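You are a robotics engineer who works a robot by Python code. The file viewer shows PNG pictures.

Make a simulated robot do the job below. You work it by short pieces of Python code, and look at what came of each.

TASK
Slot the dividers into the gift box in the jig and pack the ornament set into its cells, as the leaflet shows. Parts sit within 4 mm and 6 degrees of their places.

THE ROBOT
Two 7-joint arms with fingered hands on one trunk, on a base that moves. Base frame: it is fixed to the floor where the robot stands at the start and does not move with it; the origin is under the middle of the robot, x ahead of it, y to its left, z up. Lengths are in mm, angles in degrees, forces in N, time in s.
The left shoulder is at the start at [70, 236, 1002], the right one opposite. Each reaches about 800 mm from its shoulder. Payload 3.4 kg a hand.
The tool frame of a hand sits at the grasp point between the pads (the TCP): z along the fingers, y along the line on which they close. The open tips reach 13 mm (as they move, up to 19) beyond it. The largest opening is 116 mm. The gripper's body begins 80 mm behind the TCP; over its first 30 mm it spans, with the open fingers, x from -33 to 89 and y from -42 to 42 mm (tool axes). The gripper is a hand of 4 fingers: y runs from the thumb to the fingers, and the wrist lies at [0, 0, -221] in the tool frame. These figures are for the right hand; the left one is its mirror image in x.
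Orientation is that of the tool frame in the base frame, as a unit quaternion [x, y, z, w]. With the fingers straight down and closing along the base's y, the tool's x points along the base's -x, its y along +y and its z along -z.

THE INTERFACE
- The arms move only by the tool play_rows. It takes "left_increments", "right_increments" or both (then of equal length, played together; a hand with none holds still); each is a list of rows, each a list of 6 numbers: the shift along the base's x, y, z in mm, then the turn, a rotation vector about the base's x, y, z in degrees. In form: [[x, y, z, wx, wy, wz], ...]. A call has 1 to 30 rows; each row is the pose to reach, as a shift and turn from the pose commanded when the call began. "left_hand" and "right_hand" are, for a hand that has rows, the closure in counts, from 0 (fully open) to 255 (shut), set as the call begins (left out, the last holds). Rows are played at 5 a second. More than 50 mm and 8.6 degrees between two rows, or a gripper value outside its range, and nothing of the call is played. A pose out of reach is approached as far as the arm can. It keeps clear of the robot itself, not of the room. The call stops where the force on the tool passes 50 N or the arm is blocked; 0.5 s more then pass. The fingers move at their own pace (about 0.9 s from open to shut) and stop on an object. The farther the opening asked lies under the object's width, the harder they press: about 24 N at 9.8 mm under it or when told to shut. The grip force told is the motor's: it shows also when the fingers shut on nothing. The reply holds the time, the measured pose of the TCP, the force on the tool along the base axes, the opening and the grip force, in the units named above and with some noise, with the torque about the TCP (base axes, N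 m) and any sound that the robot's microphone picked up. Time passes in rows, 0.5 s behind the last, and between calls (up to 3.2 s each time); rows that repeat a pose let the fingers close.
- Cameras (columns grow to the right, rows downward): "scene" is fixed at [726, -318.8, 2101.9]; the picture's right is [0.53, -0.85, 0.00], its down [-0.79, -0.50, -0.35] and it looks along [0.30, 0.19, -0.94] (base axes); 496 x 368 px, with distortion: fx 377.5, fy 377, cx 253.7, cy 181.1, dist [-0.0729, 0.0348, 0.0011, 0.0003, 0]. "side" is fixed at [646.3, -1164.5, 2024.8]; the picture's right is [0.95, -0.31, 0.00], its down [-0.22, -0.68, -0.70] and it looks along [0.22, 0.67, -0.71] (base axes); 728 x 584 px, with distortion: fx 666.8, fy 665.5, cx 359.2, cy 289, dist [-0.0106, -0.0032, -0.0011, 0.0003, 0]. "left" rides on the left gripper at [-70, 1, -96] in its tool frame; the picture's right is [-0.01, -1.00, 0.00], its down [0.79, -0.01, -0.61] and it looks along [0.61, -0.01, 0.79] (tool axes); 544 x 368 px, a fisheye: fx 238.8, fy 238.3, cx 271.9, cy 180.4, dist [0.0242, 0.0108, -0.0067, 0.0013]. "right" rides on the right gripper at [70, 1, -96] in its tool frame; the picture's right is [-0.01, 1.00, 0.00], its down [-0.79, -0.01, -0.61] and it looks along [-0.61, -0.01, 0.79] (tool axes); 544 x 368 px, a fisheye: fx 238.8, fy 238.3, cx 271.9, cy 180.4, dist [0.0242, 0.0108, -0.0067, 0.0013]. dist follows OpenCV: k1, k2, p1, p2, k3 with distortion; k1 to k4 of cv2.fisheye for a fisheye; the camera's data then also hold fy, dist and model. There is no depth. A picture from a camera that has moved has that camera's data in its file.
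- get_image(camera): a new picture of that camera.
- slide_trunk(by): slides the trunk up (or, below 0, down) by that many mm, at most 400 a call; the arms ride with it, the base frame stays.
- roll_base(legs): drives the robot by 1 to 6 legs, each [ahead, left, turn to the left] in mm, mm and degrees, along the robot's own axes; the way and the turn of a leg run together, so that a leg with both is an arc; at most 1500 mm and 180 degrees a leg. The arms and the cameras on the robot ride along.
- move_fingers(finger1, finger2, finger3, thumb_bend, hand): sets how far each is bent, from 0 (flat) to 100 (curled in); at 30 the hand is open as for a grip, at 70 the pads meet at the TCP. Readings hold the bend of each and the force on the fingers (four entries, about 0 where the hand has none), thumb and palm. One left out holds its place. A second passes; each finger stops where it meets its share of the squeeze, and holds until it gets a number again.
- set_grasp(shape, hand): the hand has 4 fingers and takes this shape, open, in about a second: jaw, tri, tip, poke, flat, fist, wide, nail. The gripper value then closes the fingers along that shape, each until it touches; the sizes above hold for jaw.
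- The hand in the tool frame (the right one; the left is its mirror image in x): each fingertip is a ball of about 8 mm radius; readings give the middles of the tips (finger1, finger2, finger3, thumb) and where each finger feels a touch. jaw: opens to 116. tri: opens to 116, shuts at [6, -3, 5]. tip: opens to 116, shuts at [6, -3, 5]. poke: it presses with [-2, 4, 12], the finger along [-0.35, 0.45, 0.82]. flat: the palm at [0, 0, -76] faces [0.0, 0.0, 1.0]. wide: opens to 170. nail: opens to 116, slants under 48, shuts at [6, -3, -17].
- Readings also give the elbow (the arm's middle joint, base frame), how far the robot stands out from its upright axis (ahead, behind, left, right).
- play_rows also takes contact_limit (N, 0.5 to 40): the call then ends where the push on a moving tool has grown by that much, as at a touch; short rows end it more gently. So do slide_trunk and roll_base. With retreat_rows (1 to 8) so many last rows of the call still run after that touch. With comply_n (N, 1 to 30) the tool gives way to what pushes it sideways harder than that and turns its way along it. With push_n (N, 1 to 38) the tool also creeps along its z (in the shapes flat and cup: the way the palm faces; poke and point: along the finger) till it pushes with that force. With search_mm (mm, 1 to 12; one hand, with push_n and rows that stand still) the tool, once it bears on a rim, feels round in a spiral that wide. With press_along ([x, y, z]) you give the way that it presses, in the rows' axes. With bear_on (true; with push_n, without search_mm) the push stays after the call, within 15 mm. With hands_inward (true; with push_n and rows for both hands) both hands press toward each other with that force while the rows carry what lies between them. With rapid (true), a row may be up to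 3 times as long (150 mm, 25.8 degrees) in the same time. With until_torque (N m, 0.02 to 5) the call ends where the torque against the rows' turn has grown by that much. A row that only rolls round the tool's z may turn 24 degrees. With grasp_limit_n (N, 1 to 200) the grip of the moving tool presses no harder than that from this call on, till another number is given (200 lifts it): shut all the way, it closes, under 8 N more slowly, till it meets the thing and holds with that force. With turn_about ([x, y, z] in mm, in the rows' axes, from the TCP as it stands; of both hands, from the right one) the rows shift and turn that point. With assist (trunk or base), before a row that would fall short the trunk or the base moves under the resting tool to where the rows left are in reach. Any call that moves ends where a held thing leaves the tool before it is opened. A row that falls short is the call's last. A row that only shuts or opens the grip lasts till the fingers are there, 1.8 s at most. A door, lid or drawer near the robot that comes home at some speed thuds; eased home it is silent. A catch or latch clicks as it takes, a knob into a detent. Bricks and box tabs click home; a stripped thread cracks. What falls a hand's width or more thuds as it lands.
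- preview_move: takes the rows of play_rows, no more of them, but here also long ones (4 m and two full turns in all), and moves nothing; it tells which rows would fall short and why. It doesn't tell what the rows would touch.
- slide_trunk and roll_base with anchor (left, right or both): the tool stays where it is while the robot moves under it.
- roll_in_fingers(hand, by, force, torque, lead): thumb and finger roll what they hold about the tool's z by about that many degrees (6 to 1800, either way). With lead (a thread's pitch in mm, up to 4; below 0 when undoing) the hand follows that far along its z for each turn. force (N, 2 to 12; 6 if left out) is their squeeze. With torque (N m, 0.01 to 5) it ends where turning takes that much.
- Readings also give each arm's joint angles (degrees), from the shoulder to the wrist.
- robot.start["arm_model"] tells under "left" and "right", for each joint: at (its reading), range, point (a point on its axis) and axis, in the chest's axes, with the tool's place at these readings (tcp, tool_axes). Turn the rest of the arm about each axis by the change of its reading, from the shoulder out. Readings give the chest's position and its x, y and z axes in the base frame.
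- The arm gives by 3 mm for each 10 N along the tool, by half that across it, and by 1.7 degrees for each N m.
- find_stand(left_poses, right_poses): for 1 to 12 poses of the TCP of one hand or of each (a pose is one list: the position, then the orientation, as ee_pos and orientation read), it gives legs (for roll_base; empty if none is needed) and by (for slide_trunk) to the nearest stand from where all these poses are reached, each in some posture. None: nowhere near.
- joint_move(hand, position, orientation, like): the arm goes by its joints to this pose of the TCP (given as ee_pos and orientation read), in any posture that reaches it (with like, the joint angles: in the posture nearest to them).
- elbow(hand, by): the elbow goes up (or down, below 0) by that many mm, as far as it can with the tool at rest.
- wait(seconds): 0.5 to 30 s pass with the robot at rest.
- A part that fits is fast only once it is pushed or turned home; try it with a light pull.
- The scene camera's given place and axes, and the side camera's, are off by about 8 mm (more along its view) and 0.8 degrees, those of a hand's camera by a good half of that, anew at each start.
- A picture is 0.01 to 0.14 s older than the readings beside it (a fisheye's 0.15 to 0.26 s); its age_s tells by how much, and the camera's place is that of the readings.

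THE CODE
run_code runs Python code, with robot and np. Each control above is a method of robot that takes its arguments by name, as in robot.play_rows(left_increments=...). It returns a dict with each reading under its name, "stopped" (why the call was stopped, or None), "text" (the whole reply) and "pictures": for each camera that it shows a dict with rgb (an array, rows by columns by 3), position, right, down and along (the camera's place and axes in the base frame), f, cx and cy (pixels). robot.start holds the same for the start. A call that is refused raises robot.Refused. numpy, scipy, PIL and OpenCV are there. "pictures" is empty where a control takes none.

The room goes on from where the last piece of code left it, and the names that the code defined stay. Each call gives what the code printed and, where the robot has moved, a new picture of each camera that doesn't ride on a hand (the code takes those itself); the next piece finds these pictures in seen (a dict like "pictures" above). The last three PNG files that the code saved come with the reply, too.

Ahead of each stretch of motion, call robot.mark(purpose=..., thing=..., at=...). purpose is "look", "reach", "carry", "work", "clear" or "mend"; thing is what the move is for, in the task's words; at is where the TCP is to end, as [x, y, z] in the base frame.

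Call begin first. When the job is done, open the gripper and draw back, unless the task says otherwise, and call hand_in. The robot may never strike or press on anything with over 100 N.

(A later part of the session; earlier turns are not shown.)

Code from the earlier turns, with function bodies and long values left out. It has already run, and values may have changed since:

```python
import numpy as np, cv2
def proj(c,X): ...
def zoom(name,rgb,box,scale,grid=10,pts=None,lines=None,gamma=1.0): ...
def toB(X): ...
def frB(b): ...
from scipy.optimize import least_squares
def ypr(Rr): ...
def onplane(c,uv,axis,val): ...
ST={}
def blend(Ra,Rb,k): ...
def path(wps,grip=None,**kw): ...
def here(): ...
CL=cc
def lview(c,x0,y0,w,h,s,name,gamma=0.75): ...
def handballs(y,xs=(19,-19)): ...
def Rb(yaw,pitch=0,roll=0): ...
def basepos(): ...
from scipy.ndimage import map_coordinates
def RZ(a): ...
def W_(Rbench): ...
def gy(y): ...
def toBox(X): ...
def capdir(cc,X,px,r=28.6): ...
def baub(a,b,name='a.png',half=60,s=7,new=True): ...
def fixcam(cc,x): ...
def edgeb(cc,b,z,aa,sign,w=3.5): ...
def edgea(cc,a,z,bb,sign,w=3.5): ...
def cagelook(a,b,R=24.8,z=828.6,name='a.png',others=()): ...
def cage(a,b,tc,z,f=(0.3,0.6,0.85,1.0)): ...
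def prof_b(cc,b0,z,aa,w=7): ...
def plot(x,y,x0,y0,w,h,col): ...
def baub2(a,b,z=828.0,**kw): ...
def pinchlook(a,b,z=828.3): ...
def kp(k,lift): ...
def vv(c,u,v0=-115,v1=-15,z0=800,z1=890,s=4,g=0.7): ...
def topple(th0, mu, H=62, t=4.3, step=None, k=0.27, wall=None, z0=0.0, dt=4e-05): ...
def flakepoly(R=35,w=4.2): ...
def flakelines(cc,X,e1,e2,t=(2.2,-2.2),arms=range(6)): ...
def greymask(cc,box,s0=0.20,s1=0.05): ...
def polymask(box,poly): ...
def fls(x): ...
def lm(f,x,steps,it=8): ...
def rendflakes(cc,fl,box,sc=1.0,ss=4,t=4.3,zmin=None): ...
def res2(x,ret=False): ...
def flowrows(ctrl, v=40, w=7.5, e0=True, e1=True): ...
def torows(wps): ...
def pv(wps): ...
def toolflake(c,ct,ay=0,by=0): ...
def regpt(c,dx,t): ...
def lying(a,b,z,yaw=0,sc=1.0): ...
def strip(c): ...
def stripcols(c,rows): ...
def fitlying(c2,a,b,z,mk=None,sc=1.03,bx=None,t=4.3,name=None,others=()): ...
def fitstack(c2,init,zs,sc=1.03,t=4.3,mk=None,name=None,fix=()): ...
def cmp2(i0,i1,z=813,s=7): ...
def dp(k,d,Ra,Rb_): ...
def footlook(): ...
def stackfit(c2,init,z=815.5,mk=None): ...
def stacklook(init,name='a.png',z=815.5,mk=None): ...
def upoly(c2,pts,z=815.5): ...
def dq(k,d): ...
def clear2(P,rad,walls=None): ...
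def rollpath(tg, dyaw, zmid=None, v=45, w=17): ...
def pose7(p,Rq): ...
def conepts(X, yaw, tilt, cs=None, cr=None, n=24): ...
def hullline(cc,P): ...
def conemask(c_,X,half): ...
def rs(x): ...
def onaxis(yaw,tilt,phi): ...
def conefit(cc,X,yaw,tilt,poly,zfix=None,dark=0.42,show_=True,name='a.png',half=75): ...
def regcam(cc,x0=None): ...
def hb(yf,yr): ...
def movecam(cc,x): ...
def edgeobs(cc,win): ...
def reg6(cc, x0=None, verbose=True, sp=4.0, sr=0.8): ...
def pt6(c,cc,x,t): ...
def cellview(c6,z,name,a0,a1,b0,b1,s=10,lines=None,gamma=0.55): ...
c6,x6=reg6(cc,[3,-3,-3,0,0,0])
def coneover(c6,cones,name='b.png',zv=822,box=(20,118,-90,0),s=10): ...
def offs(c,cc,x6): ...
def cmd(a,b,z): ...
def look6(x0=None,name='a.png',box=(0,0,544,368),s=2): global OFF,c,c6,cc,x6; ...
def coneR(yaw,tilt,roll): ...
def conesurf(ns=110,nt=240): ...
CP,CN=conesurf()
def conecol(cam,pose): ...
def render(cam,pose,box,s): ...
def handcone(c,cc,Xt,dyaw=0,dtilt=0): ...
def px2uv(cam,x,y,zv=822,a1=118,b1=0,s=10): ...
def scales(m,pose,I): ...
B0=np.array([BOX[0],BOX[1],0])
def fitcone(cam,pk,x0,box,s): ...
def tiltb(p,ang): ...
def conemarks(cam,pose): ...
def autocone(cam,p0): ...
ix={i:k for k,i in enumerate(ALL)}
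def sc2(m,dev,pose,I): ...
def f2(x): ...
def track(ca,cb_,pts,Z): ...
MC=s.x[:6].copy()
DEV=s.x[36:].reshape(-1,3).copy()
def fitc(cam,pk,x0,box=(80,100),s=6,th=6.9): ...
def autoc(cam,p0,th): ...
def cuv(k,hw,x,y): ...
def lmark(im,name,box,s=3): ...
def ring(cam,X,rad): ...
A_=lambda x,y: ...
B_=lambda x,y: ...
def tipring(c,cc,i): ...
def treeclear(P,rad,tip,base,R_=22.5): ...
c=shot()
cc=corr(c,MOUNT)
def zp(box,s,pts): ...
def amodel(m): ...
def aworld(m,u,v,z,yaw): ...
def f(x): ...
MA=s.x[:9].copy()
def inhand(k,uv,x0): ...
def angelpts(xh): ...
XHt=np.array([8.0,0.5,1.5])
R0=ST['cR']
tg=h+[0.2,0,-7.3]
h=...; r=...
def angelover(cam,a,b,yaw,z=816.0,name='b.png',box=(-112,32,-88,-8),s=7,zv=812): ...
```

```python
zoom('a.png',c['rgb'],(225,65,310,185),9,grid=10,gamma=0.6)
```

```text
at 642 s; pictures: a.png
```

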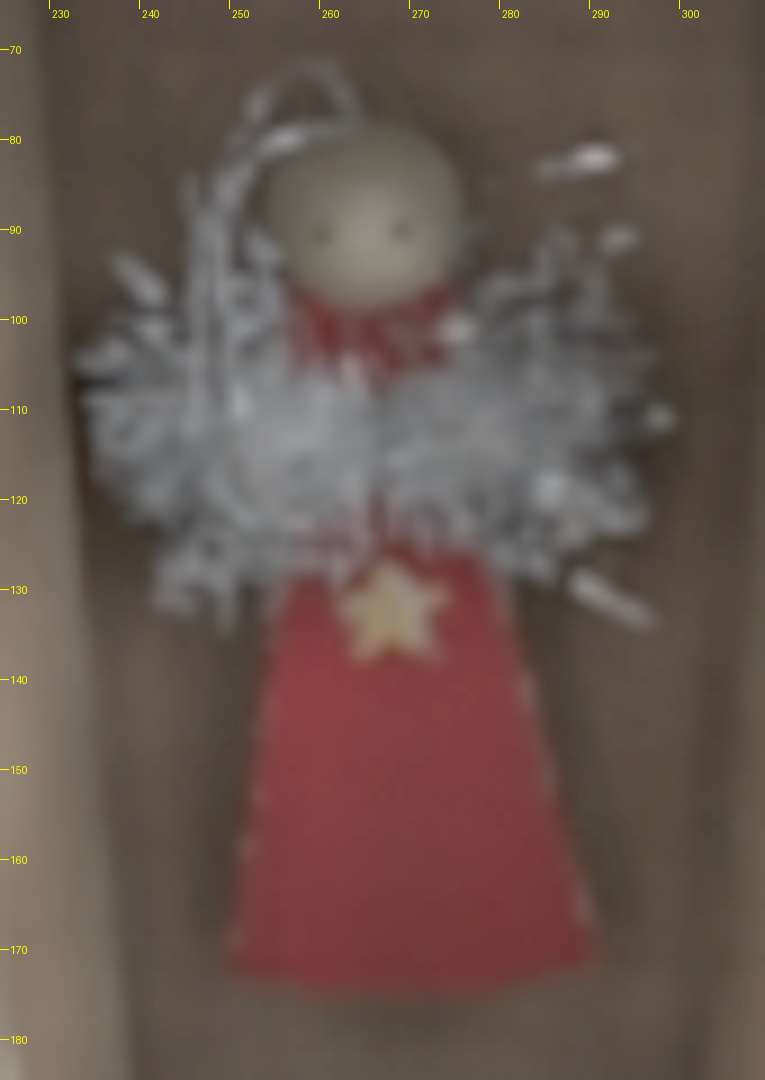

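```python
uv=zp((225,65),9,[(366,218),(321,234),(403,231),(393,612),(227,979),(601,963),(415,999)])
def angelfit(cam,uv,x0=(-79,-51,815.5,92),sz=1.5):
    g=lambda x:np.r_[(proj(cam,frB(aworld(MA,*x)+B0))-uv).ravel()/0.4,(x[2]-815.5)/sz]
    s_=least_squares(g,x0); P=aworld(MA,*s_.x); print('angel',s_.x.round(1),'hem',P[6].round(1),'mid',((P[6]+P[0]+(P[0]-P[6])*7.8/83)/2).round(1),'rms',np.sqrt(np.mean(s_.fun**2)).round(2)); return s_.x
angelfit(c6,uv); angelfit(c6,uv,sz=0.1); angelfit(c6,uv,sz=10)
# leaflet: affine map from the groove slots and the divider crossings
im=lview(CL,290,88,108,84,13,'a.png'); g=np.array(im).astype(float)
def darkc(x,y,hw=24,hh=16):
    yy,xx=np.mgrid[y-hh:y+hh+1,x-hw:x+hw+1]; v=g[yy,xx].mean(-1); wv=np.clip(np.percentile(v,45)-v,0,None)**2; return (wv*xx).sum()/wv.sum(),(wv*yy).sum()/wv.sum()
src=[(325,107),(715,101),(985,101),(337,1008),(727,1010),(995,1003)]; dst=[(110,81.2),(110,-14.5),(110,-81.2),(-110,81.2),(-110,-14.5),(-110,-81.2)]
S_=np.array([darkc(*p) for p in src]); print(S_.round(1))
Hh,_=cv2.findHomography(S_,np.array(dst,float)); Lm=lambda x,y:cv2.perspectiveTransform(np.array([[[x,y]]],float),Hh)[0,0].round(1)
print([Lm(*p).tolist() for p in S_])
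for nm,p in dict(cross1=(330,437),cross2=(988,429),hem=(853,529),head=(859,872),star=(855,719),tip1=(431,505),tip2=(617,502),cube1=(442,881),cube2=(627,880),cubeend1=(436,938),cubeend2=(621,939),base1=(430,840),base2=(617,839),gold1=(202,229),straw1=(205,893),straw2=(1117,222),gold2=(1120,886),flake=(524,272),conetip1=(968,186),conetip2=(968,350),stem1=(729,192),stem2=(724,355)).items(): print(nm,Lm(*p))
```

```text
angel [-78.6 -51.5 815.5  92.4] hem [  4.1 -48.  810.5] mid [-41.2 -49.9 813.2] rms 0.91
angel [-78.6 -51.5 815.5  92.4] hem [  4.1 -48.  810.5] mid [-41.2 -49.9 813.2] rms 0.91
angel [-78.6 -51.5 815.5  92.4] hem [  4.1 -48.  810.5] mid [-41.2 -49.9 813.2] rms 0.91
[[ 324.6  109.8]
 [ 716.4  100.9]
 [ 984.5  106.9]
 [ 335.6 1004.9]
 [ 727.1 1008.3]
 [ 993.6 1000.5]]
[[109.3, 81.4], [111.2, -14.9], [109.5, -81.0], [-109.4, 81.4], [-111.0, -15.0], [-109.6, -80.9]]
cross1 [29.5 81. ]
cross2 [ 30.7 -81. ]
hem [  6.3 -47.4]
head [-77.8 -48. ]
star [-40.2 -47.4]
tip1 [12.8 56.4]
tip2 [13.3 10.7]
cube1 [-79.3  54.9]
cube2 [-79.3   9.3]
cubeend1 [-93.2  56.5]
cubeend2 [-93.8  10.9]
base1 [-69.2  57.7]
base2 [-69.3  11.6]
gold1 [ 80.4 111.8]
straw1 [-81.8 113.2]
straw2 [  81.2 -113.4]
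gold2 [ -81.7 -112.5]
flake [69.6 32.9]
conetip1 [ 90.2 -76.7]
conetip2 [ 50.  -76.3]
stem1 [ 88.9 -17.8]
stem2 [ 49.1 -16.1]
at 642 s; pictures: a.png
```

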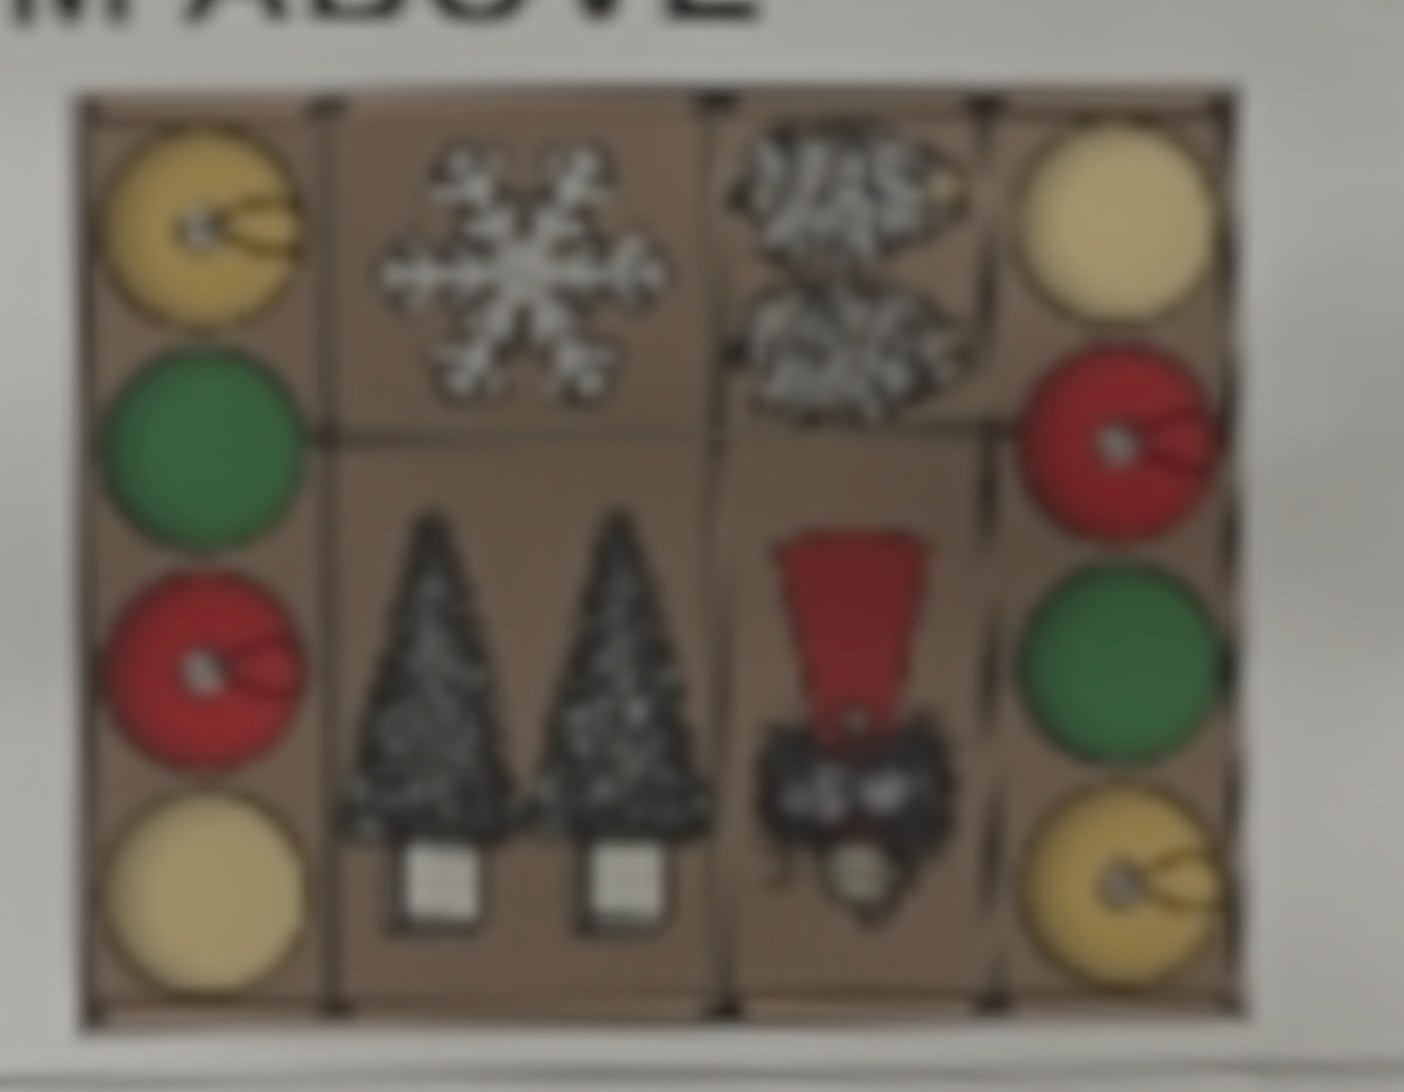

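```python
R1=W_(Rb(0,0,0))
H=handballs(57)
for db in (0,3.5):
    print(clear2(Rb(0,0,0).apply(H[:,:3])+[-60+18.5,-50.7+57+db,832],H[:,3]))
tg=cmd(-60+18.3,-50.7+57,841)
robot.mark(purpose='mend',thing='angel',at=frB(tg+[0,2.5,-8]).tolist())
w=flowrows([(tg+[-2,-12,52],R1),(tg+[0,0,36],R1),(tg,R1)],v=24,w=6); print(len(w),[np.round(toBox(p),0).tolist() for p,_ in w])
r=path(w,grip=gy(57))
```

```text
[119.5, 37.4, 62.2, 74.7, 4.6, 25.1, 16.1, 40.5]
[119.5, 37.4, 58.7, 78.1, 1.3, 21.6, 19.1, 40.5]
6 [[-53.0, -39.0, 897.0], [-50.0, -21.0, 895.0], [-45.0, 1.0, 888.0], [-44.0, 8.0, 866.0], [-44.0, 9.0, 850.0], [-44.0, 9.0, 842.0]]
t 643.9 stop None | est [872.5  49.3 841.3] [0.13, 0.04, -0.05] meas [872.5  49.3 840.8] F [-0.2 -0.5  0.9] M [-0.0, -0.01, 0.01] gap 97.5 grip 0.1 ff [0.0, 0.1, 0.0, 0.1, 0.1, 0.0]
   tips [[19.0, 56.4, 4.8], [-19.1, 57.1, 5.1], [-19.6, -56.7, 3.7], [17.6, -57.1, 4.4]] q [37.8, 57.9, -44.2, 117.3, 66.7, -99.7, 1.3] chest 1140.4 base [399.5 -61.9] 44.9
at 644 s; pictures: scene, side
```

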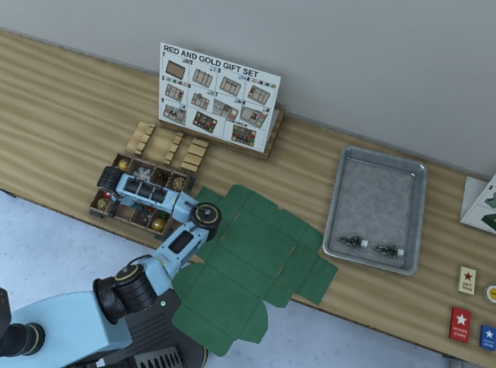

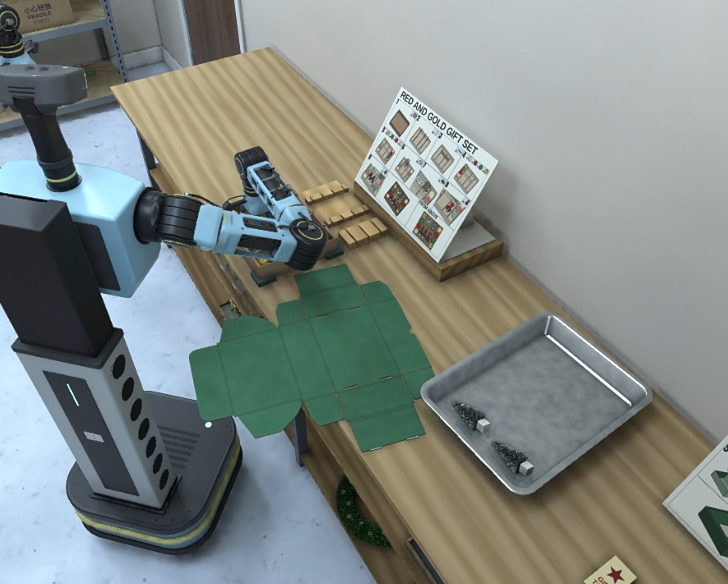

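```python
look6()
```

```text
shot 200
   reg6 [2.82, -1.62, -0.2, -0.23, 0.12, 0.17] {'a-108': (58, -0.3), 'a28': (62, 0.3), 'b-81': (12, 0.2), 'b-14': (46, 0.1), 'b81': (14, -0.5), 'b142': (2, 0.0)} rms 0.23
tcp [-41.5   7.  841. ] OFF [ 2.6 -1.8 -1. ]
tips [[-60.8, 63.3, 835.9], [-22.7, 64.2, 835.6], [-21.6, -49.6, 837.5], [-58.8, -50.2, 836.9]]
at 644 s; pictures: a.png
```

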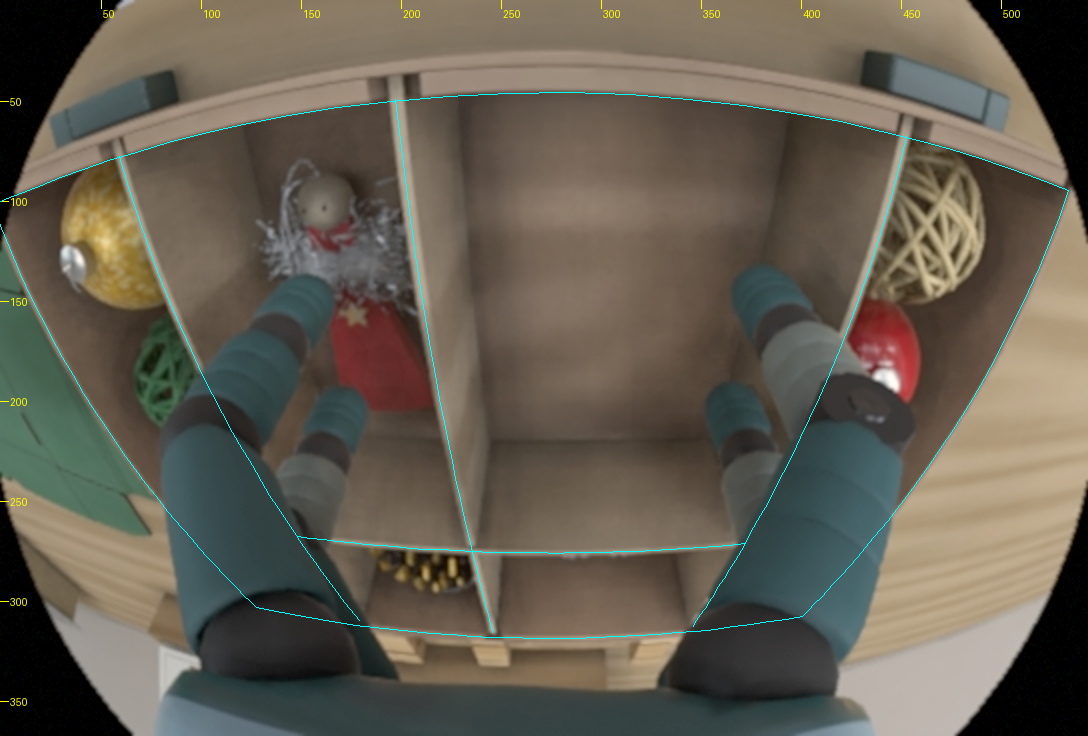

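```python
cref=dict(c6); h=here()
r=path([(h+[0,-1.2,-d],R1) for d in (2.5,4.5,6,7.5,9,10.5,12,13.5)],contact_limit=2.5)
```

```text
t 645.9 stop None | est [872.2  48.1 829.3] [-0.19, 0.04, -0.11] meas [872.1  48.1 829.7] F [0.4 0.  0.7] M [-0.1, 0.05, 0.05] gap 97.5 grip 0.1 ff [0.0, 0.0, 0.0, 0.0, 1.2, 0.0]
   tips [[19.0, 56.4, 4.8], [-19.1, 57.1, 5.1], [-19.6, -56.7, 3.7], [17.6, -57.1, 4.4]] q [36.5, 57.8, -44.9, 116.6, 65.5, -98.1, 1.3] chest 1140.4 base [399.5 -61.9] 44.9
at 646 s; pictures: scene, side
```

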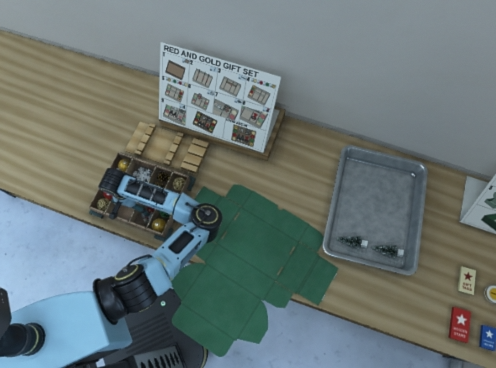

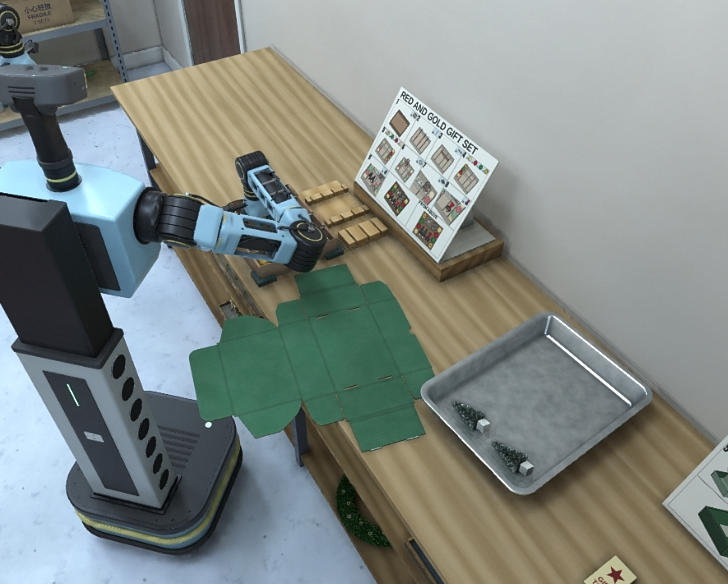

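```python
look6(box=(100,70,260,230),s=6)
def angelmarks(cam,x): 
    P=aworld(MA,*x); return [ring(cam,P[0]+B0,7.7),ring(cam,P[3]+B0,3.5),proj(cam,frB(P[[4,6,5]]+B0))]
zoom('a.png',c['rgb'],(100,70,260,230),6,grid=10,gamma=0.6,lines=angelmarks(c6,[-78.6,-51.5,815.5,92.4]))
zoom('b.png',cref['rgb'],(100,70,260,230),6,grid=10,gamma=0.6,lines=angelmarks(cref,[-78.6,-51.5,815.5,92.4]))
```

```text
shot 201
   reg6 [3.22, -1.66, -0.61, -0.11, 0.33, 0.17] {'a-108': (49, -0.0), 'a28': (50, 0.0), 'b-81': (12, -0.0), 'b-14': (45, 0.2), 'b81': (11, -0.2), 'b142': (1, 0.1)} rms 0.25
tcp [-41.7   6.  828.3] OFF [ 2.5 -1.6 -0.6]
tips [[-60.7, 62.4, 823.3], [-22.6, 63.1, 822.8], [-22.1, -50.7, 824.7], [-59.3, -51.1, 824.2]]
at 646 s; pictures: a.png, b.png
```

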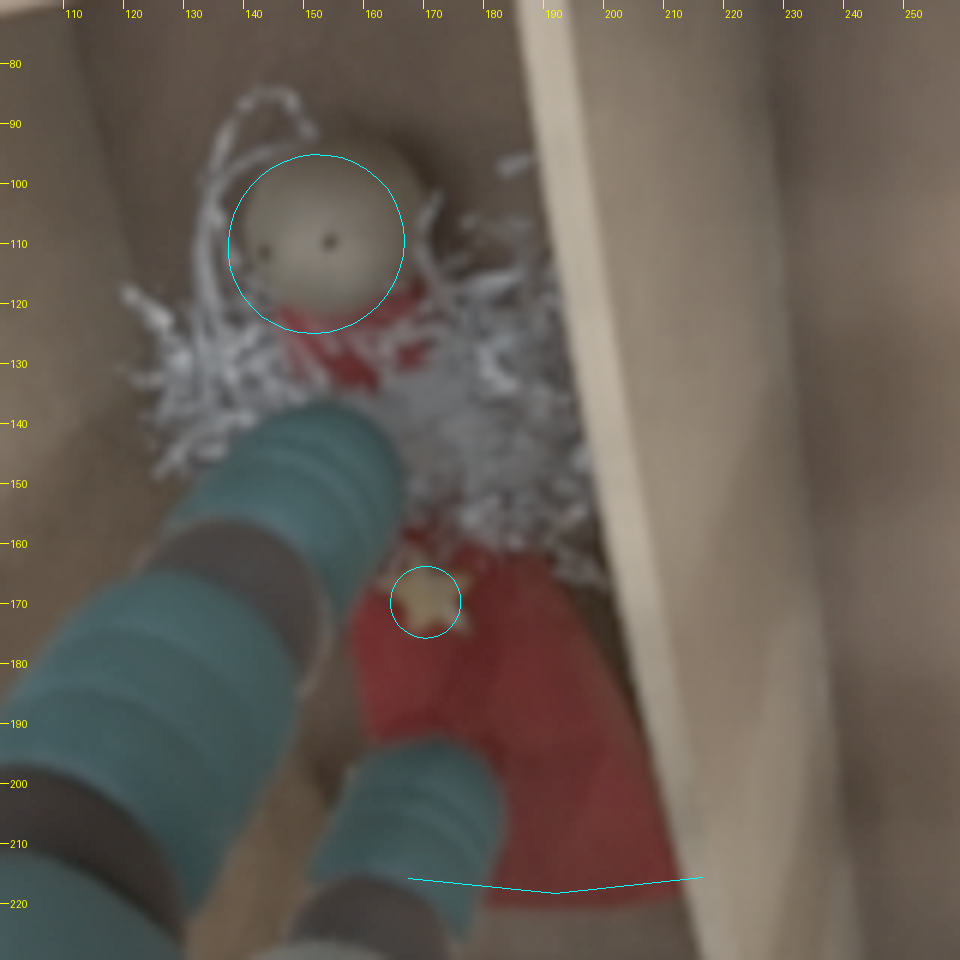

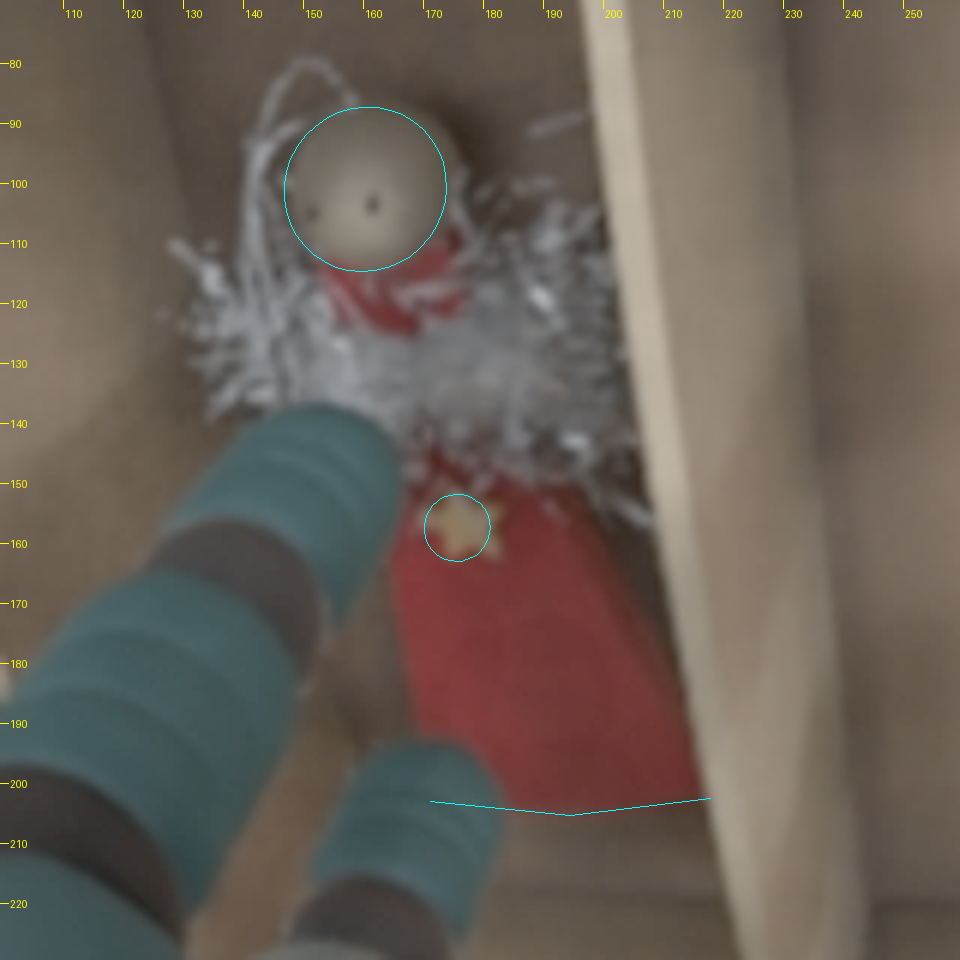

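```python
h=here(); R0=ST['cR']
r=path([(h+np.array([1.2,3.2,0])*k,R0) for k in (0.3,0.7,1.0)])
```

```text
t 646.8 stop None | est [872.7  51.5 829.3] [-0.22, -0.02, -0.22] meas [872.3  51.7 829.5] F [-0.6  0.1  1. ] M [-0.08, 0.02, 0.0] gap 97.7 grip 0.1 ff [0.1, 0.0, 0.0, 0.1, 0.8, 0.0]
   tips [[19.0, 56.4, 4.8], [-19.1, 57.1, 5.1], [-19.6, -56.7, 3.7], [17.8, -57.9, 3.7]] q [37.0, 56.9, -45.2, 115.9, 65.2, -98.5, 1.3] chest 1140.4 base [399.5 -61.9] 44.9
at 647 s; pictures: scene, side
```

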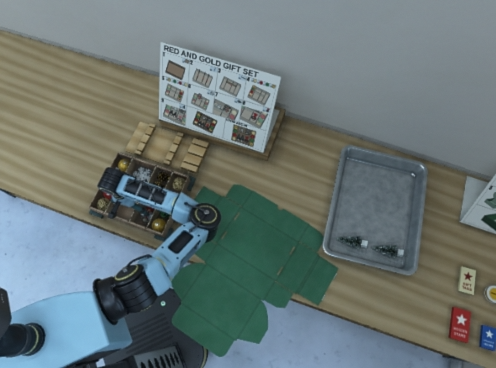

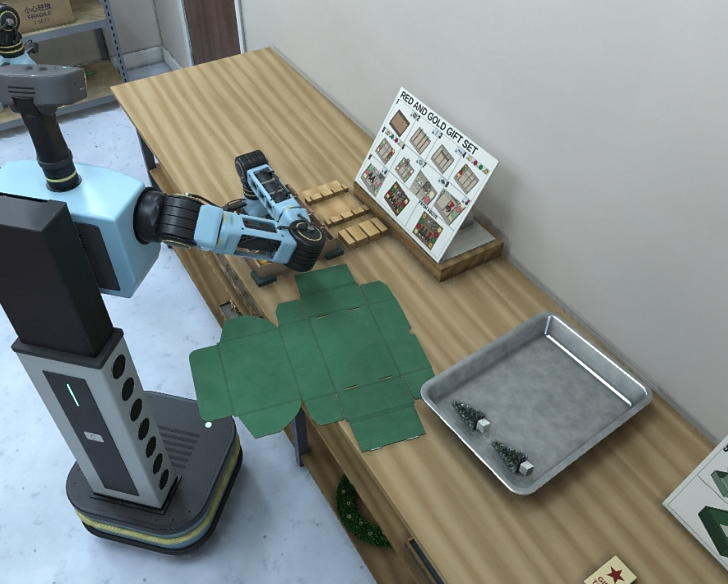

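```python
cprev=dict(c6); look6(box=(100,70,260,230),s=6)
zoom('a.png',c['rgb'],(100,70,260,230),6,grid=10,gamma=0.6,lines=angelmarks(c6,[-77.8,-48.8,815.5,92.4]))
```

```text
shot 202
   reg6 [2.66, -1.69, -1.89, -0.19, 0.29, -0.03] {'a-108': (49, -0.2), 'a28': (49, 0.2), 'b-81': (13, 0.0), 'b-14': (43, 0.2), 'b81': (10, -0.2)} rms 0.29
tcp [-41.7   9.  827. ] OFF [ 1.7 -1.9 -2. ]
tips [[-60.5, 65.4, 822.0], [-22.4, 66.0, 821.4], [-22.4, -47.8, 823.6], [-59.8, -48.8, 823.9]]
at 647 s; pictures: a.png
```

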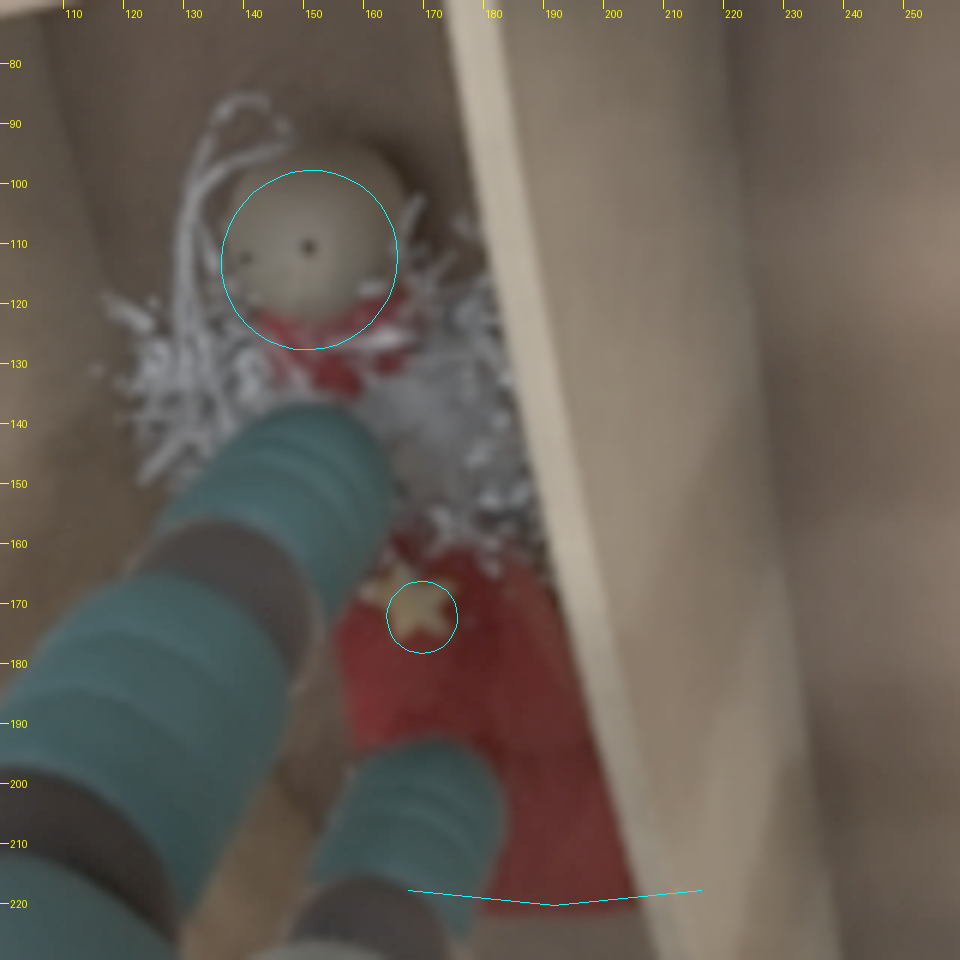

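```python
h=here(); R0=ST['cR']; tg=cmd(64.8,-6.3,868)
robot.mark(purpose='mend',thing='pine cones',at=frB(cmd(64.8,-3,842)).tolist())
w=[(h+[0,-0.5,2],R0),(h+[0,-1.5,10],R1),(h+[1,-2.5,27],R1),(h+[7,-4,46],R1)]+[(np.r_[(h+(tg-h)*k)[:2],z],R1) for k,z in ((0.25,886),(0.55,888),(0.82,885),(0.96,877),(1,tg[2]))]
r=path(w,grip=gy(61))
```

```text
t 649.2 stop None | est [980.7  36.1 869.4] [0.17, -0.19, 0.19] meas [981.2  36.  869.2] F [0.  0.1 0.6] M [0.01, -0.02, 0.03] gap 104.7 grip 0.0 ff [0.0, 0.1, 0.1, 0.1, 0.1, 0.1]
   tips [[18.2, 61.2, 5.8], [-19.4, 61.0, 5.0], [-19.5, -61.6, 4.7], [18.7, -60.9, 4.3]] q [45.5, 57.6, -40.7, 97.1, 69.2, -101.2, -17.9] chest 1140.4 base [399.5 -61.9] 44.9
at 649 s; pictures: scene, side
```

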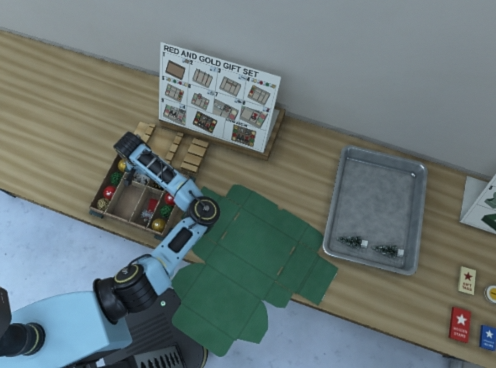

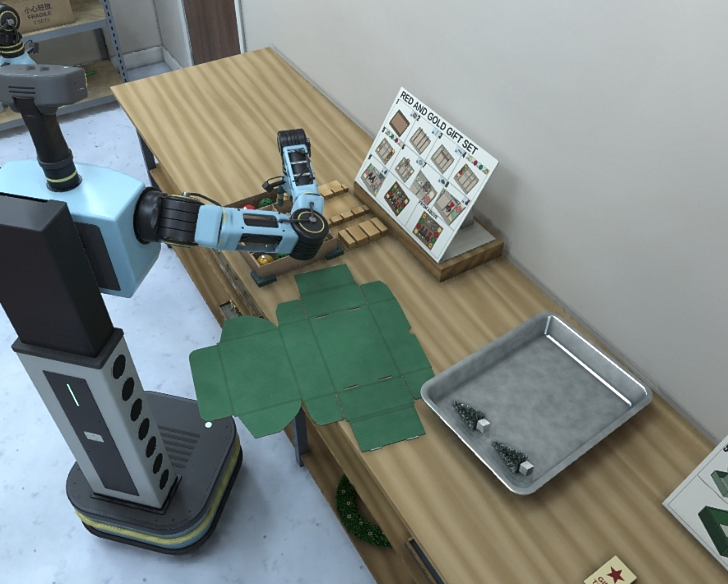

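```python
look6()
def conedots(cam,p): 
    I,_=conemarks(cam,p); I=np.array([i for i in I if i in ix]); return [ring(cam,X+B0,0.8) for X in sc2(MC,DEV,p,I)]
p1=np.array([90,-45.5,821.8,181.6,-6.6,-77.4]); p2=np.array([47.6,-45.2,821.8,178.5,-6.6,7])
zoom('b.png',c['rgb'],(130,80,290,240),6,grid=10,gamma=0.6,lines=conedots(c6,p1)+conedots(c6,p2))
```

```text
shot 203
   reg6 [1.48, 0.21, 0.92, -0.16, -0.04, 0.11] {'a28': (51, 0.3), 'a108': (39, -0.4), 'b-142': (1, -0.1), 'b-81': (7, -0.1), 'b-14': (36, 0.2), 'b81': (7, -0.2), 'b142': (3, 0.1)} rms 0.18
tcp [ 65.7  -4.4 870.4] OFF [2.1 0.1 0.7]
tips [[47.1, 56.8, 864.7], [84.7, 56.7, 865.4], [85.4, -65.9, 865.6], [47.2, -65.4, 866.1]]
at 649 s; pictures: a.png, b.png
```

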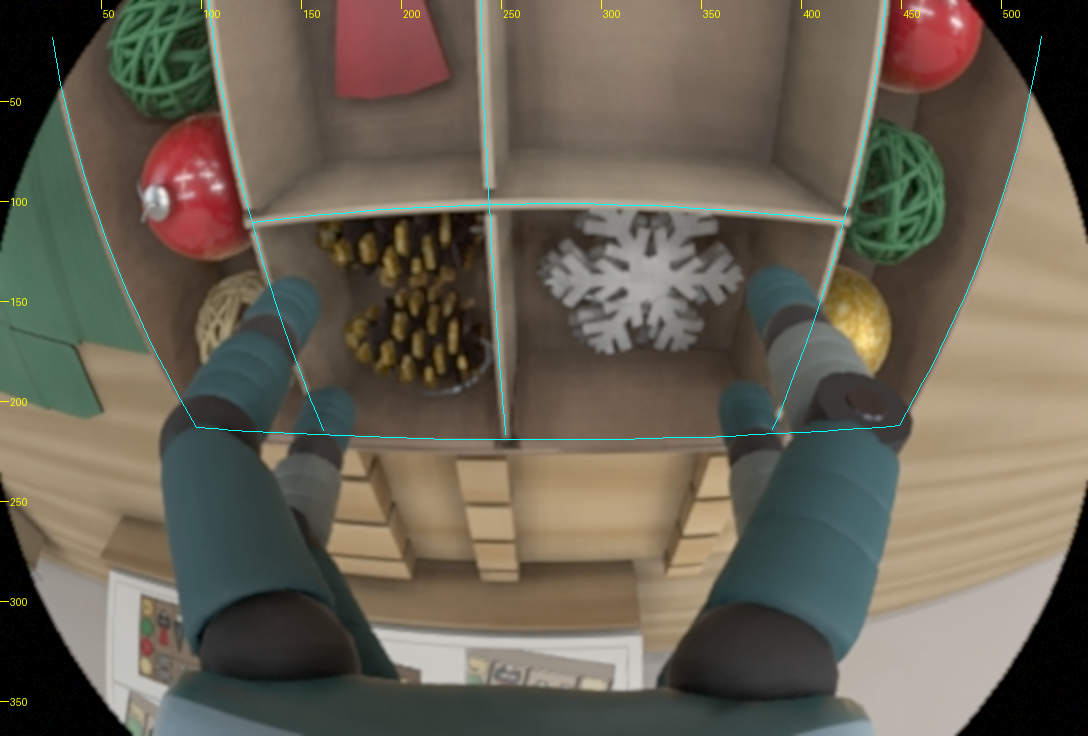

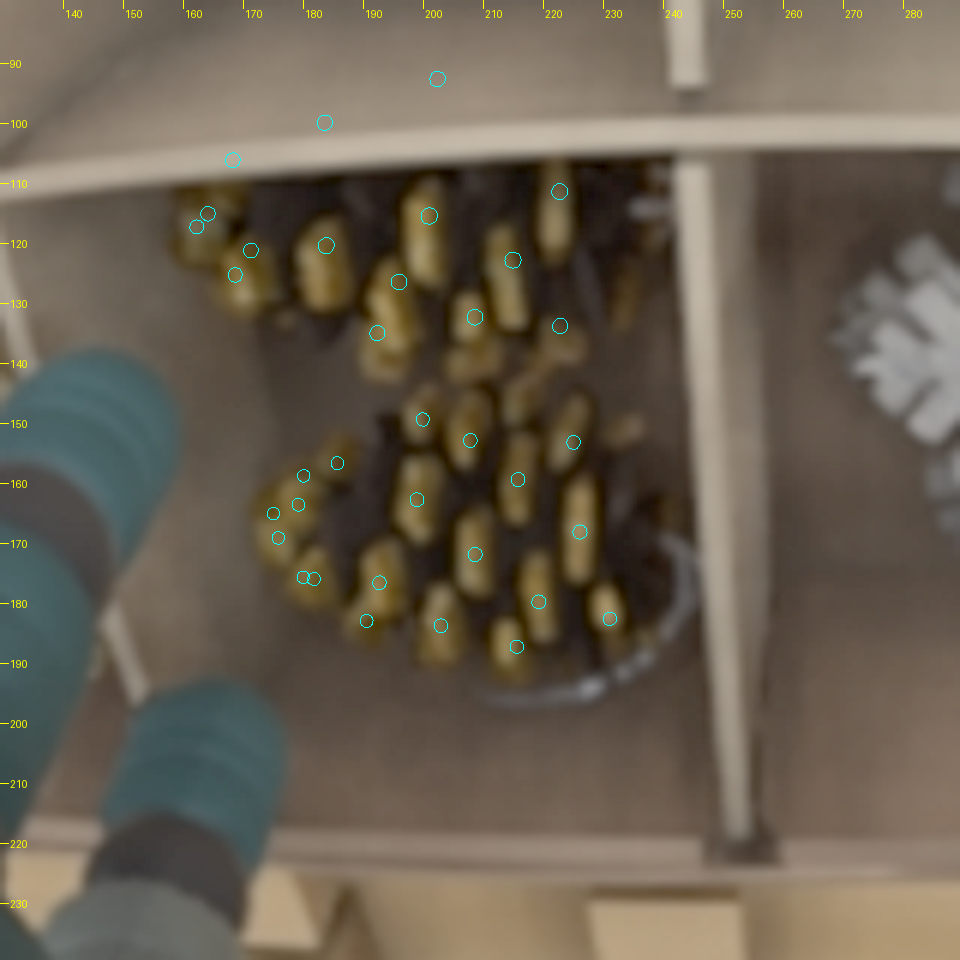

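```python
for nm,uv_,z in (('loop1 rear',zp((130,80),6,[(692,590)]),825),('attach1',zp((130,80),6,[(663,540)]),824.3),('attach2',zp((130,80),6,[(632,207)]),824.3)): print(nm,toBox(onplane(c6,uv_,2,z)))
cref=dict(c6)
a0=66.3
w=[(cmd(a0,b,z),R1) for b,z in ((-5.8,866),(-7,858),(-7.3,850),(-7.3,844.5),(-7.2,841.8),(-5.8,841.2),(-4,841.2),(-2.3,841.2))]
r=path(w)
```

```text
loop1 rear [ 96.4 -21.2 825. ]
attach1 [ 89.4 -24.3 824.3]
attach2 [ 46.6 -24.4 824.3]
t 651.4 stop None | est [981.3  37.7 840.6] [0.12, -0.11, 0.14] meas [981.5  37.5 840.6] F [ 0.2 -0.5 -0.5] M [-0.11, -0.02, -0.02] gap 106.9 grip 0.0 ff [0.0, 0.1, 0.6, 0.0, 0.6, 0.0]
   tips [[18.2, 61.2, 5.8], [-19.4, 61.0, 5.0], [-18.9, -62.1, 4.8], [17.9, -61.9, 4.3]] q [43.1, 56.7, -42.0, 95.5, 67.0, -97.6, -18.6] chest 1140.4 base [399.5 -61.9] 44.9
at 652 s; pictures: scene, side
```

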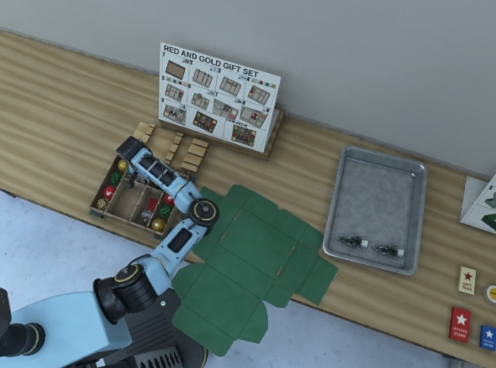

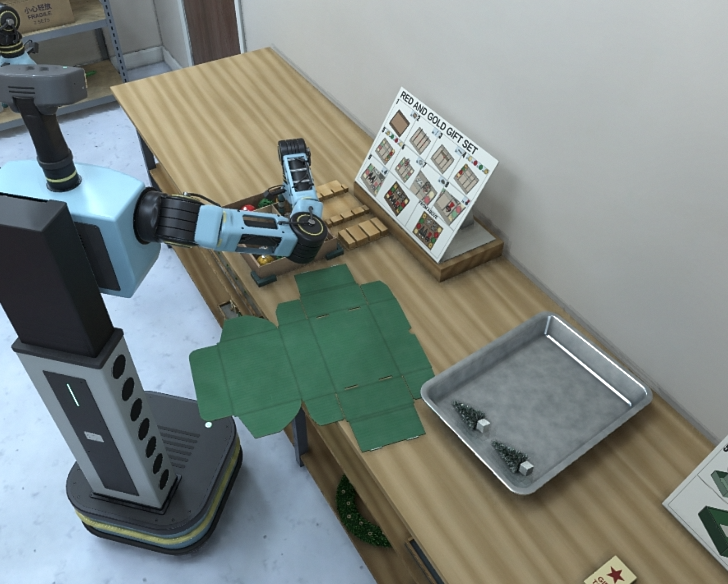

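```python
look6()
def conetrack(cam0,cam1,p,sel=None):
    # shift and turn of a cone between two pictures, by matching the pattern on its model surface
    R_=coneR(p[3],p[4],0); X=R_.apply(CP[::7])+p[:3]; N=R_.apply(CN[::7]); ok=np.ones(len(X),bool)
    for cam in (cam0,cam1):
        o=toBox(toB(cam['position'])); d=o-X; ok&=(N*d).sum(1)/np.linalg.norm(d,axis=1)>0.45
        t=(853.5-X[:,2])/d[:,2]; Q=X+d*t[:,None]; ok&=(Q[:,0]>32)&(Q[:,1]<-18)&(Q[:,1]>-78)
        uv=proj(cam,frB(X+B0)); px=np.array([map_coordinates(cv2.blur(cam['rgb'].astype(np.float32)[...,k],(5,5)),[uv[:,1],uv[:,0]],order=1) for k in range(3)]).T; ok&=px[:,0]>px[:,2]*0.95
    X=X[ok]; G=[cv2.GaussianBlur((lambda g:(g[...,0]+g[...,1])/2-g[...,2])(cam['rgb'].astype(np.float32)),(0,0),0.8) for cam in (cam0,cam1)]
    sm=lambda k,cam,X:(lambda uv:map_coordinates(G[k],[uv[:,1],uv[:,0]],order=1))(proj(cam,frB(X+B0)))
    v0=sm(0,cam0,X); v0=(v0-v0.mean())/v0.std()
    def cost(x): v=sm(1,cam1,RZ(x[2]).apply(X-p[:3])+p[:3]+[x[0],x[1],0]); return -np.mean(v0*(v-v.mean())/v.std())
    from scipy.optimize import minimize
    best=min((minimize(cost,[0,db,0],method='Nelder-Mead',options=dict(initial_simplex=np.array([0,db,0])+np.r_[np.zeros((1,3)),np.diag([1,1,2])],xatol=0.03,fatol=1e-4)) for db in (0,2,4)),key=lambda s:s.fun)
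    print('moved',best.x.round(1),'ncc',round(-best.fun,2),len(X)); return best.x
p2[0]=48.6
d2=conetrack(cref,c6,p2); d1=conetrack(cref,c6,p1)
zoom('b.png',c['rgb'],(110,100,270,260),6,grid=10,gamma=0.6,lines=conedots(c6,p1)+conedots(c6,p2))
```

```text
shot 204
   reg6 [2.16, -0.18, -1.6, -0.13, -0.26, 0.18] {'a28': (58, 0.4), 'a108': (40, -0.5), 'b-142': (1, -0.1), 'b-81': (6, -0.1), 'b-14': (29, 0.1), 'b81': (10, -0.2), 'b142': (1, 0.2)} rms 0.34
tcp [ 67.3  -3.  839.3] OFF [ 2.9 -0.4 -1.2]
tips [[48.8, 58.1, 833.5], [86.4, 58.1, 834.4], [86.5, -65.0, 834.6], [49.7, -65.0, 835.0]]
moved [-1.9  3.9 -0.8] ncc 0.94 343
moved [-0.   3.2 -1.9] ncc 0.87 710
at 652 s; pictures: a.png, b.png
```

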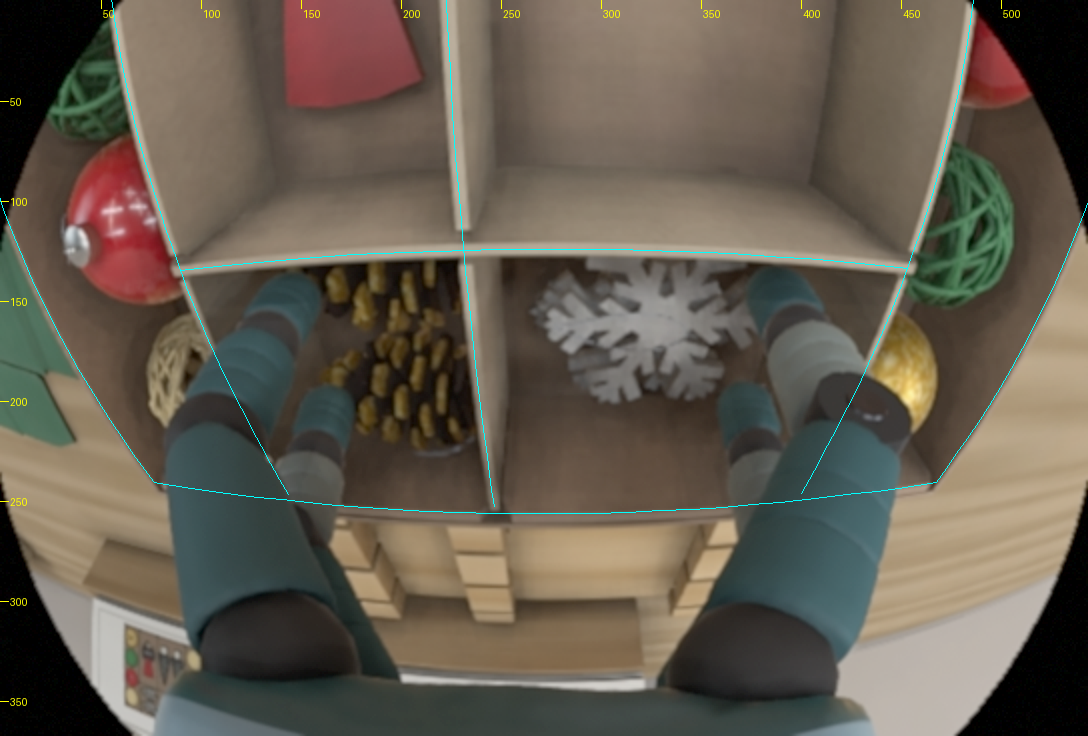

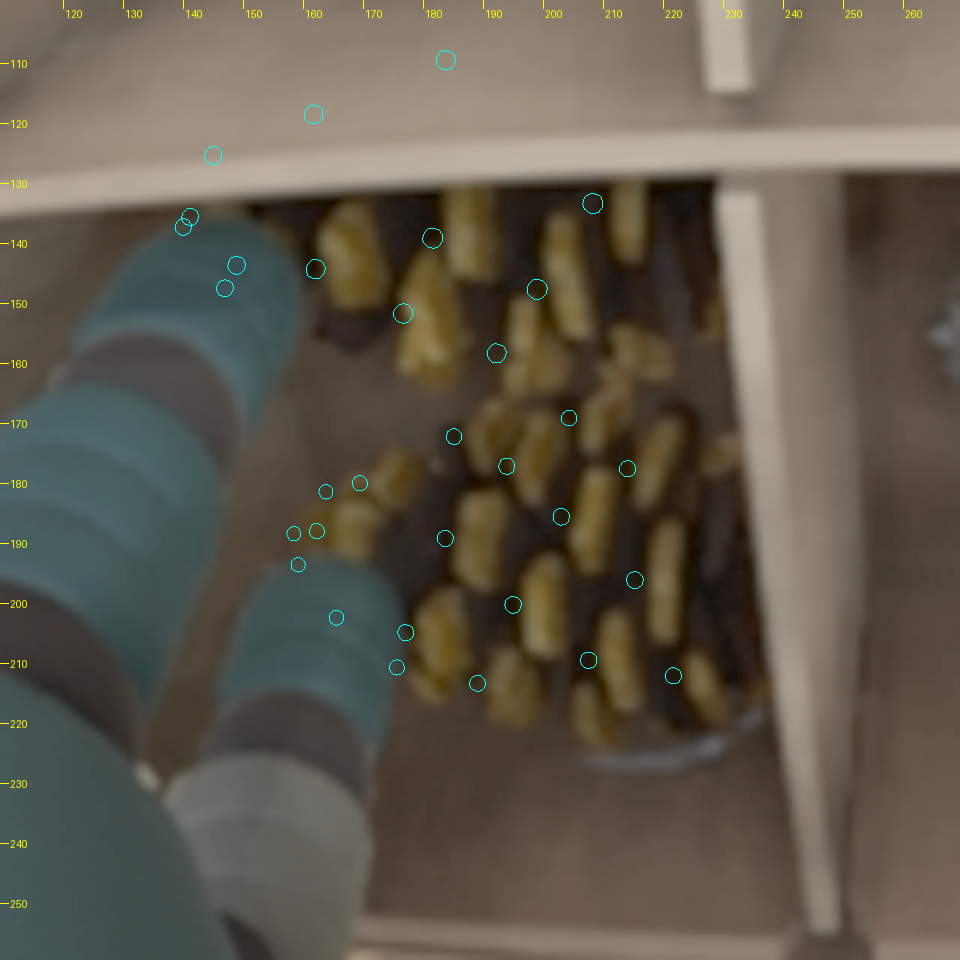

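```python
robot.mark(purpose='clear',thing='pine cones',at=frB(cmd(66,-35,890)).tolist())
h=here(); tg=cmd(66,-35,890)
w=[(h+[0,-0.8,1.5],R1),(h+[0,-1.5,8],R1),(h+[0,-1.5,23],R1),(h+[0,-6,39],R1),(h+(tg-h)*[0.5,0.55,0.97],R1),(h+(tg-h)*[0.9,0.9,1],R1),(tg,R1)]
r=path(w)
bp=basepos()
for rel in ((565,-100),(565,-40),(540,-130)):
    for ph in (-12,):
        Rp=onaxis(184.3,14,ph); print(rel,Rp.apply([0,0,1]).round(2),ypr(W_(Rp)))
        t1=bp+[rel[0],rel[1],905]; t2=bp+[rel[0],rel[1],828]
        print(robot.preview_move(right_increments=torows([(t1,W_(Rp)),(t2,W_(Rp))]))['text'].split('\n')[0])
```

```text
t 654.0 stop None | est [979.8   5.9 892.2] [-0.18, 0.13, 0.12] meas [979.8   5.9 892.6] F [ 0.8 -0.5 -0.7] M [-0.02, 0.0, -0.02] gap 107.2 grip 0.0 ff [0.0, 0.0, 0.1, 0.1, 0.0, 0.0]
   tips [[18.2, 61.2, 5.8], [-19.4, 61.0, 5.0], [-18.3, -61.9, 4.2], [18.0, -61.5, 5.1]] q [43.2, 64.2, -37.1, 102.4, 73.3, -102.0, -17.7] chest 1140.4 base [399.5 -61.9] 44.9
(565, -100) [-0.2 -0.2 -0.9] [94.25, -10.93, -14.84]
every row is in reach
(565, -40) [-0.2 -0.2 -0.9] [94.25, -10.93, -14.84]
every row is in reach
(540, -130) [-0.2 -0.2 -0.9] [94.25, -10.93, -14.84]
every row is in reach
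at 654 s; pictures: scene, side
```

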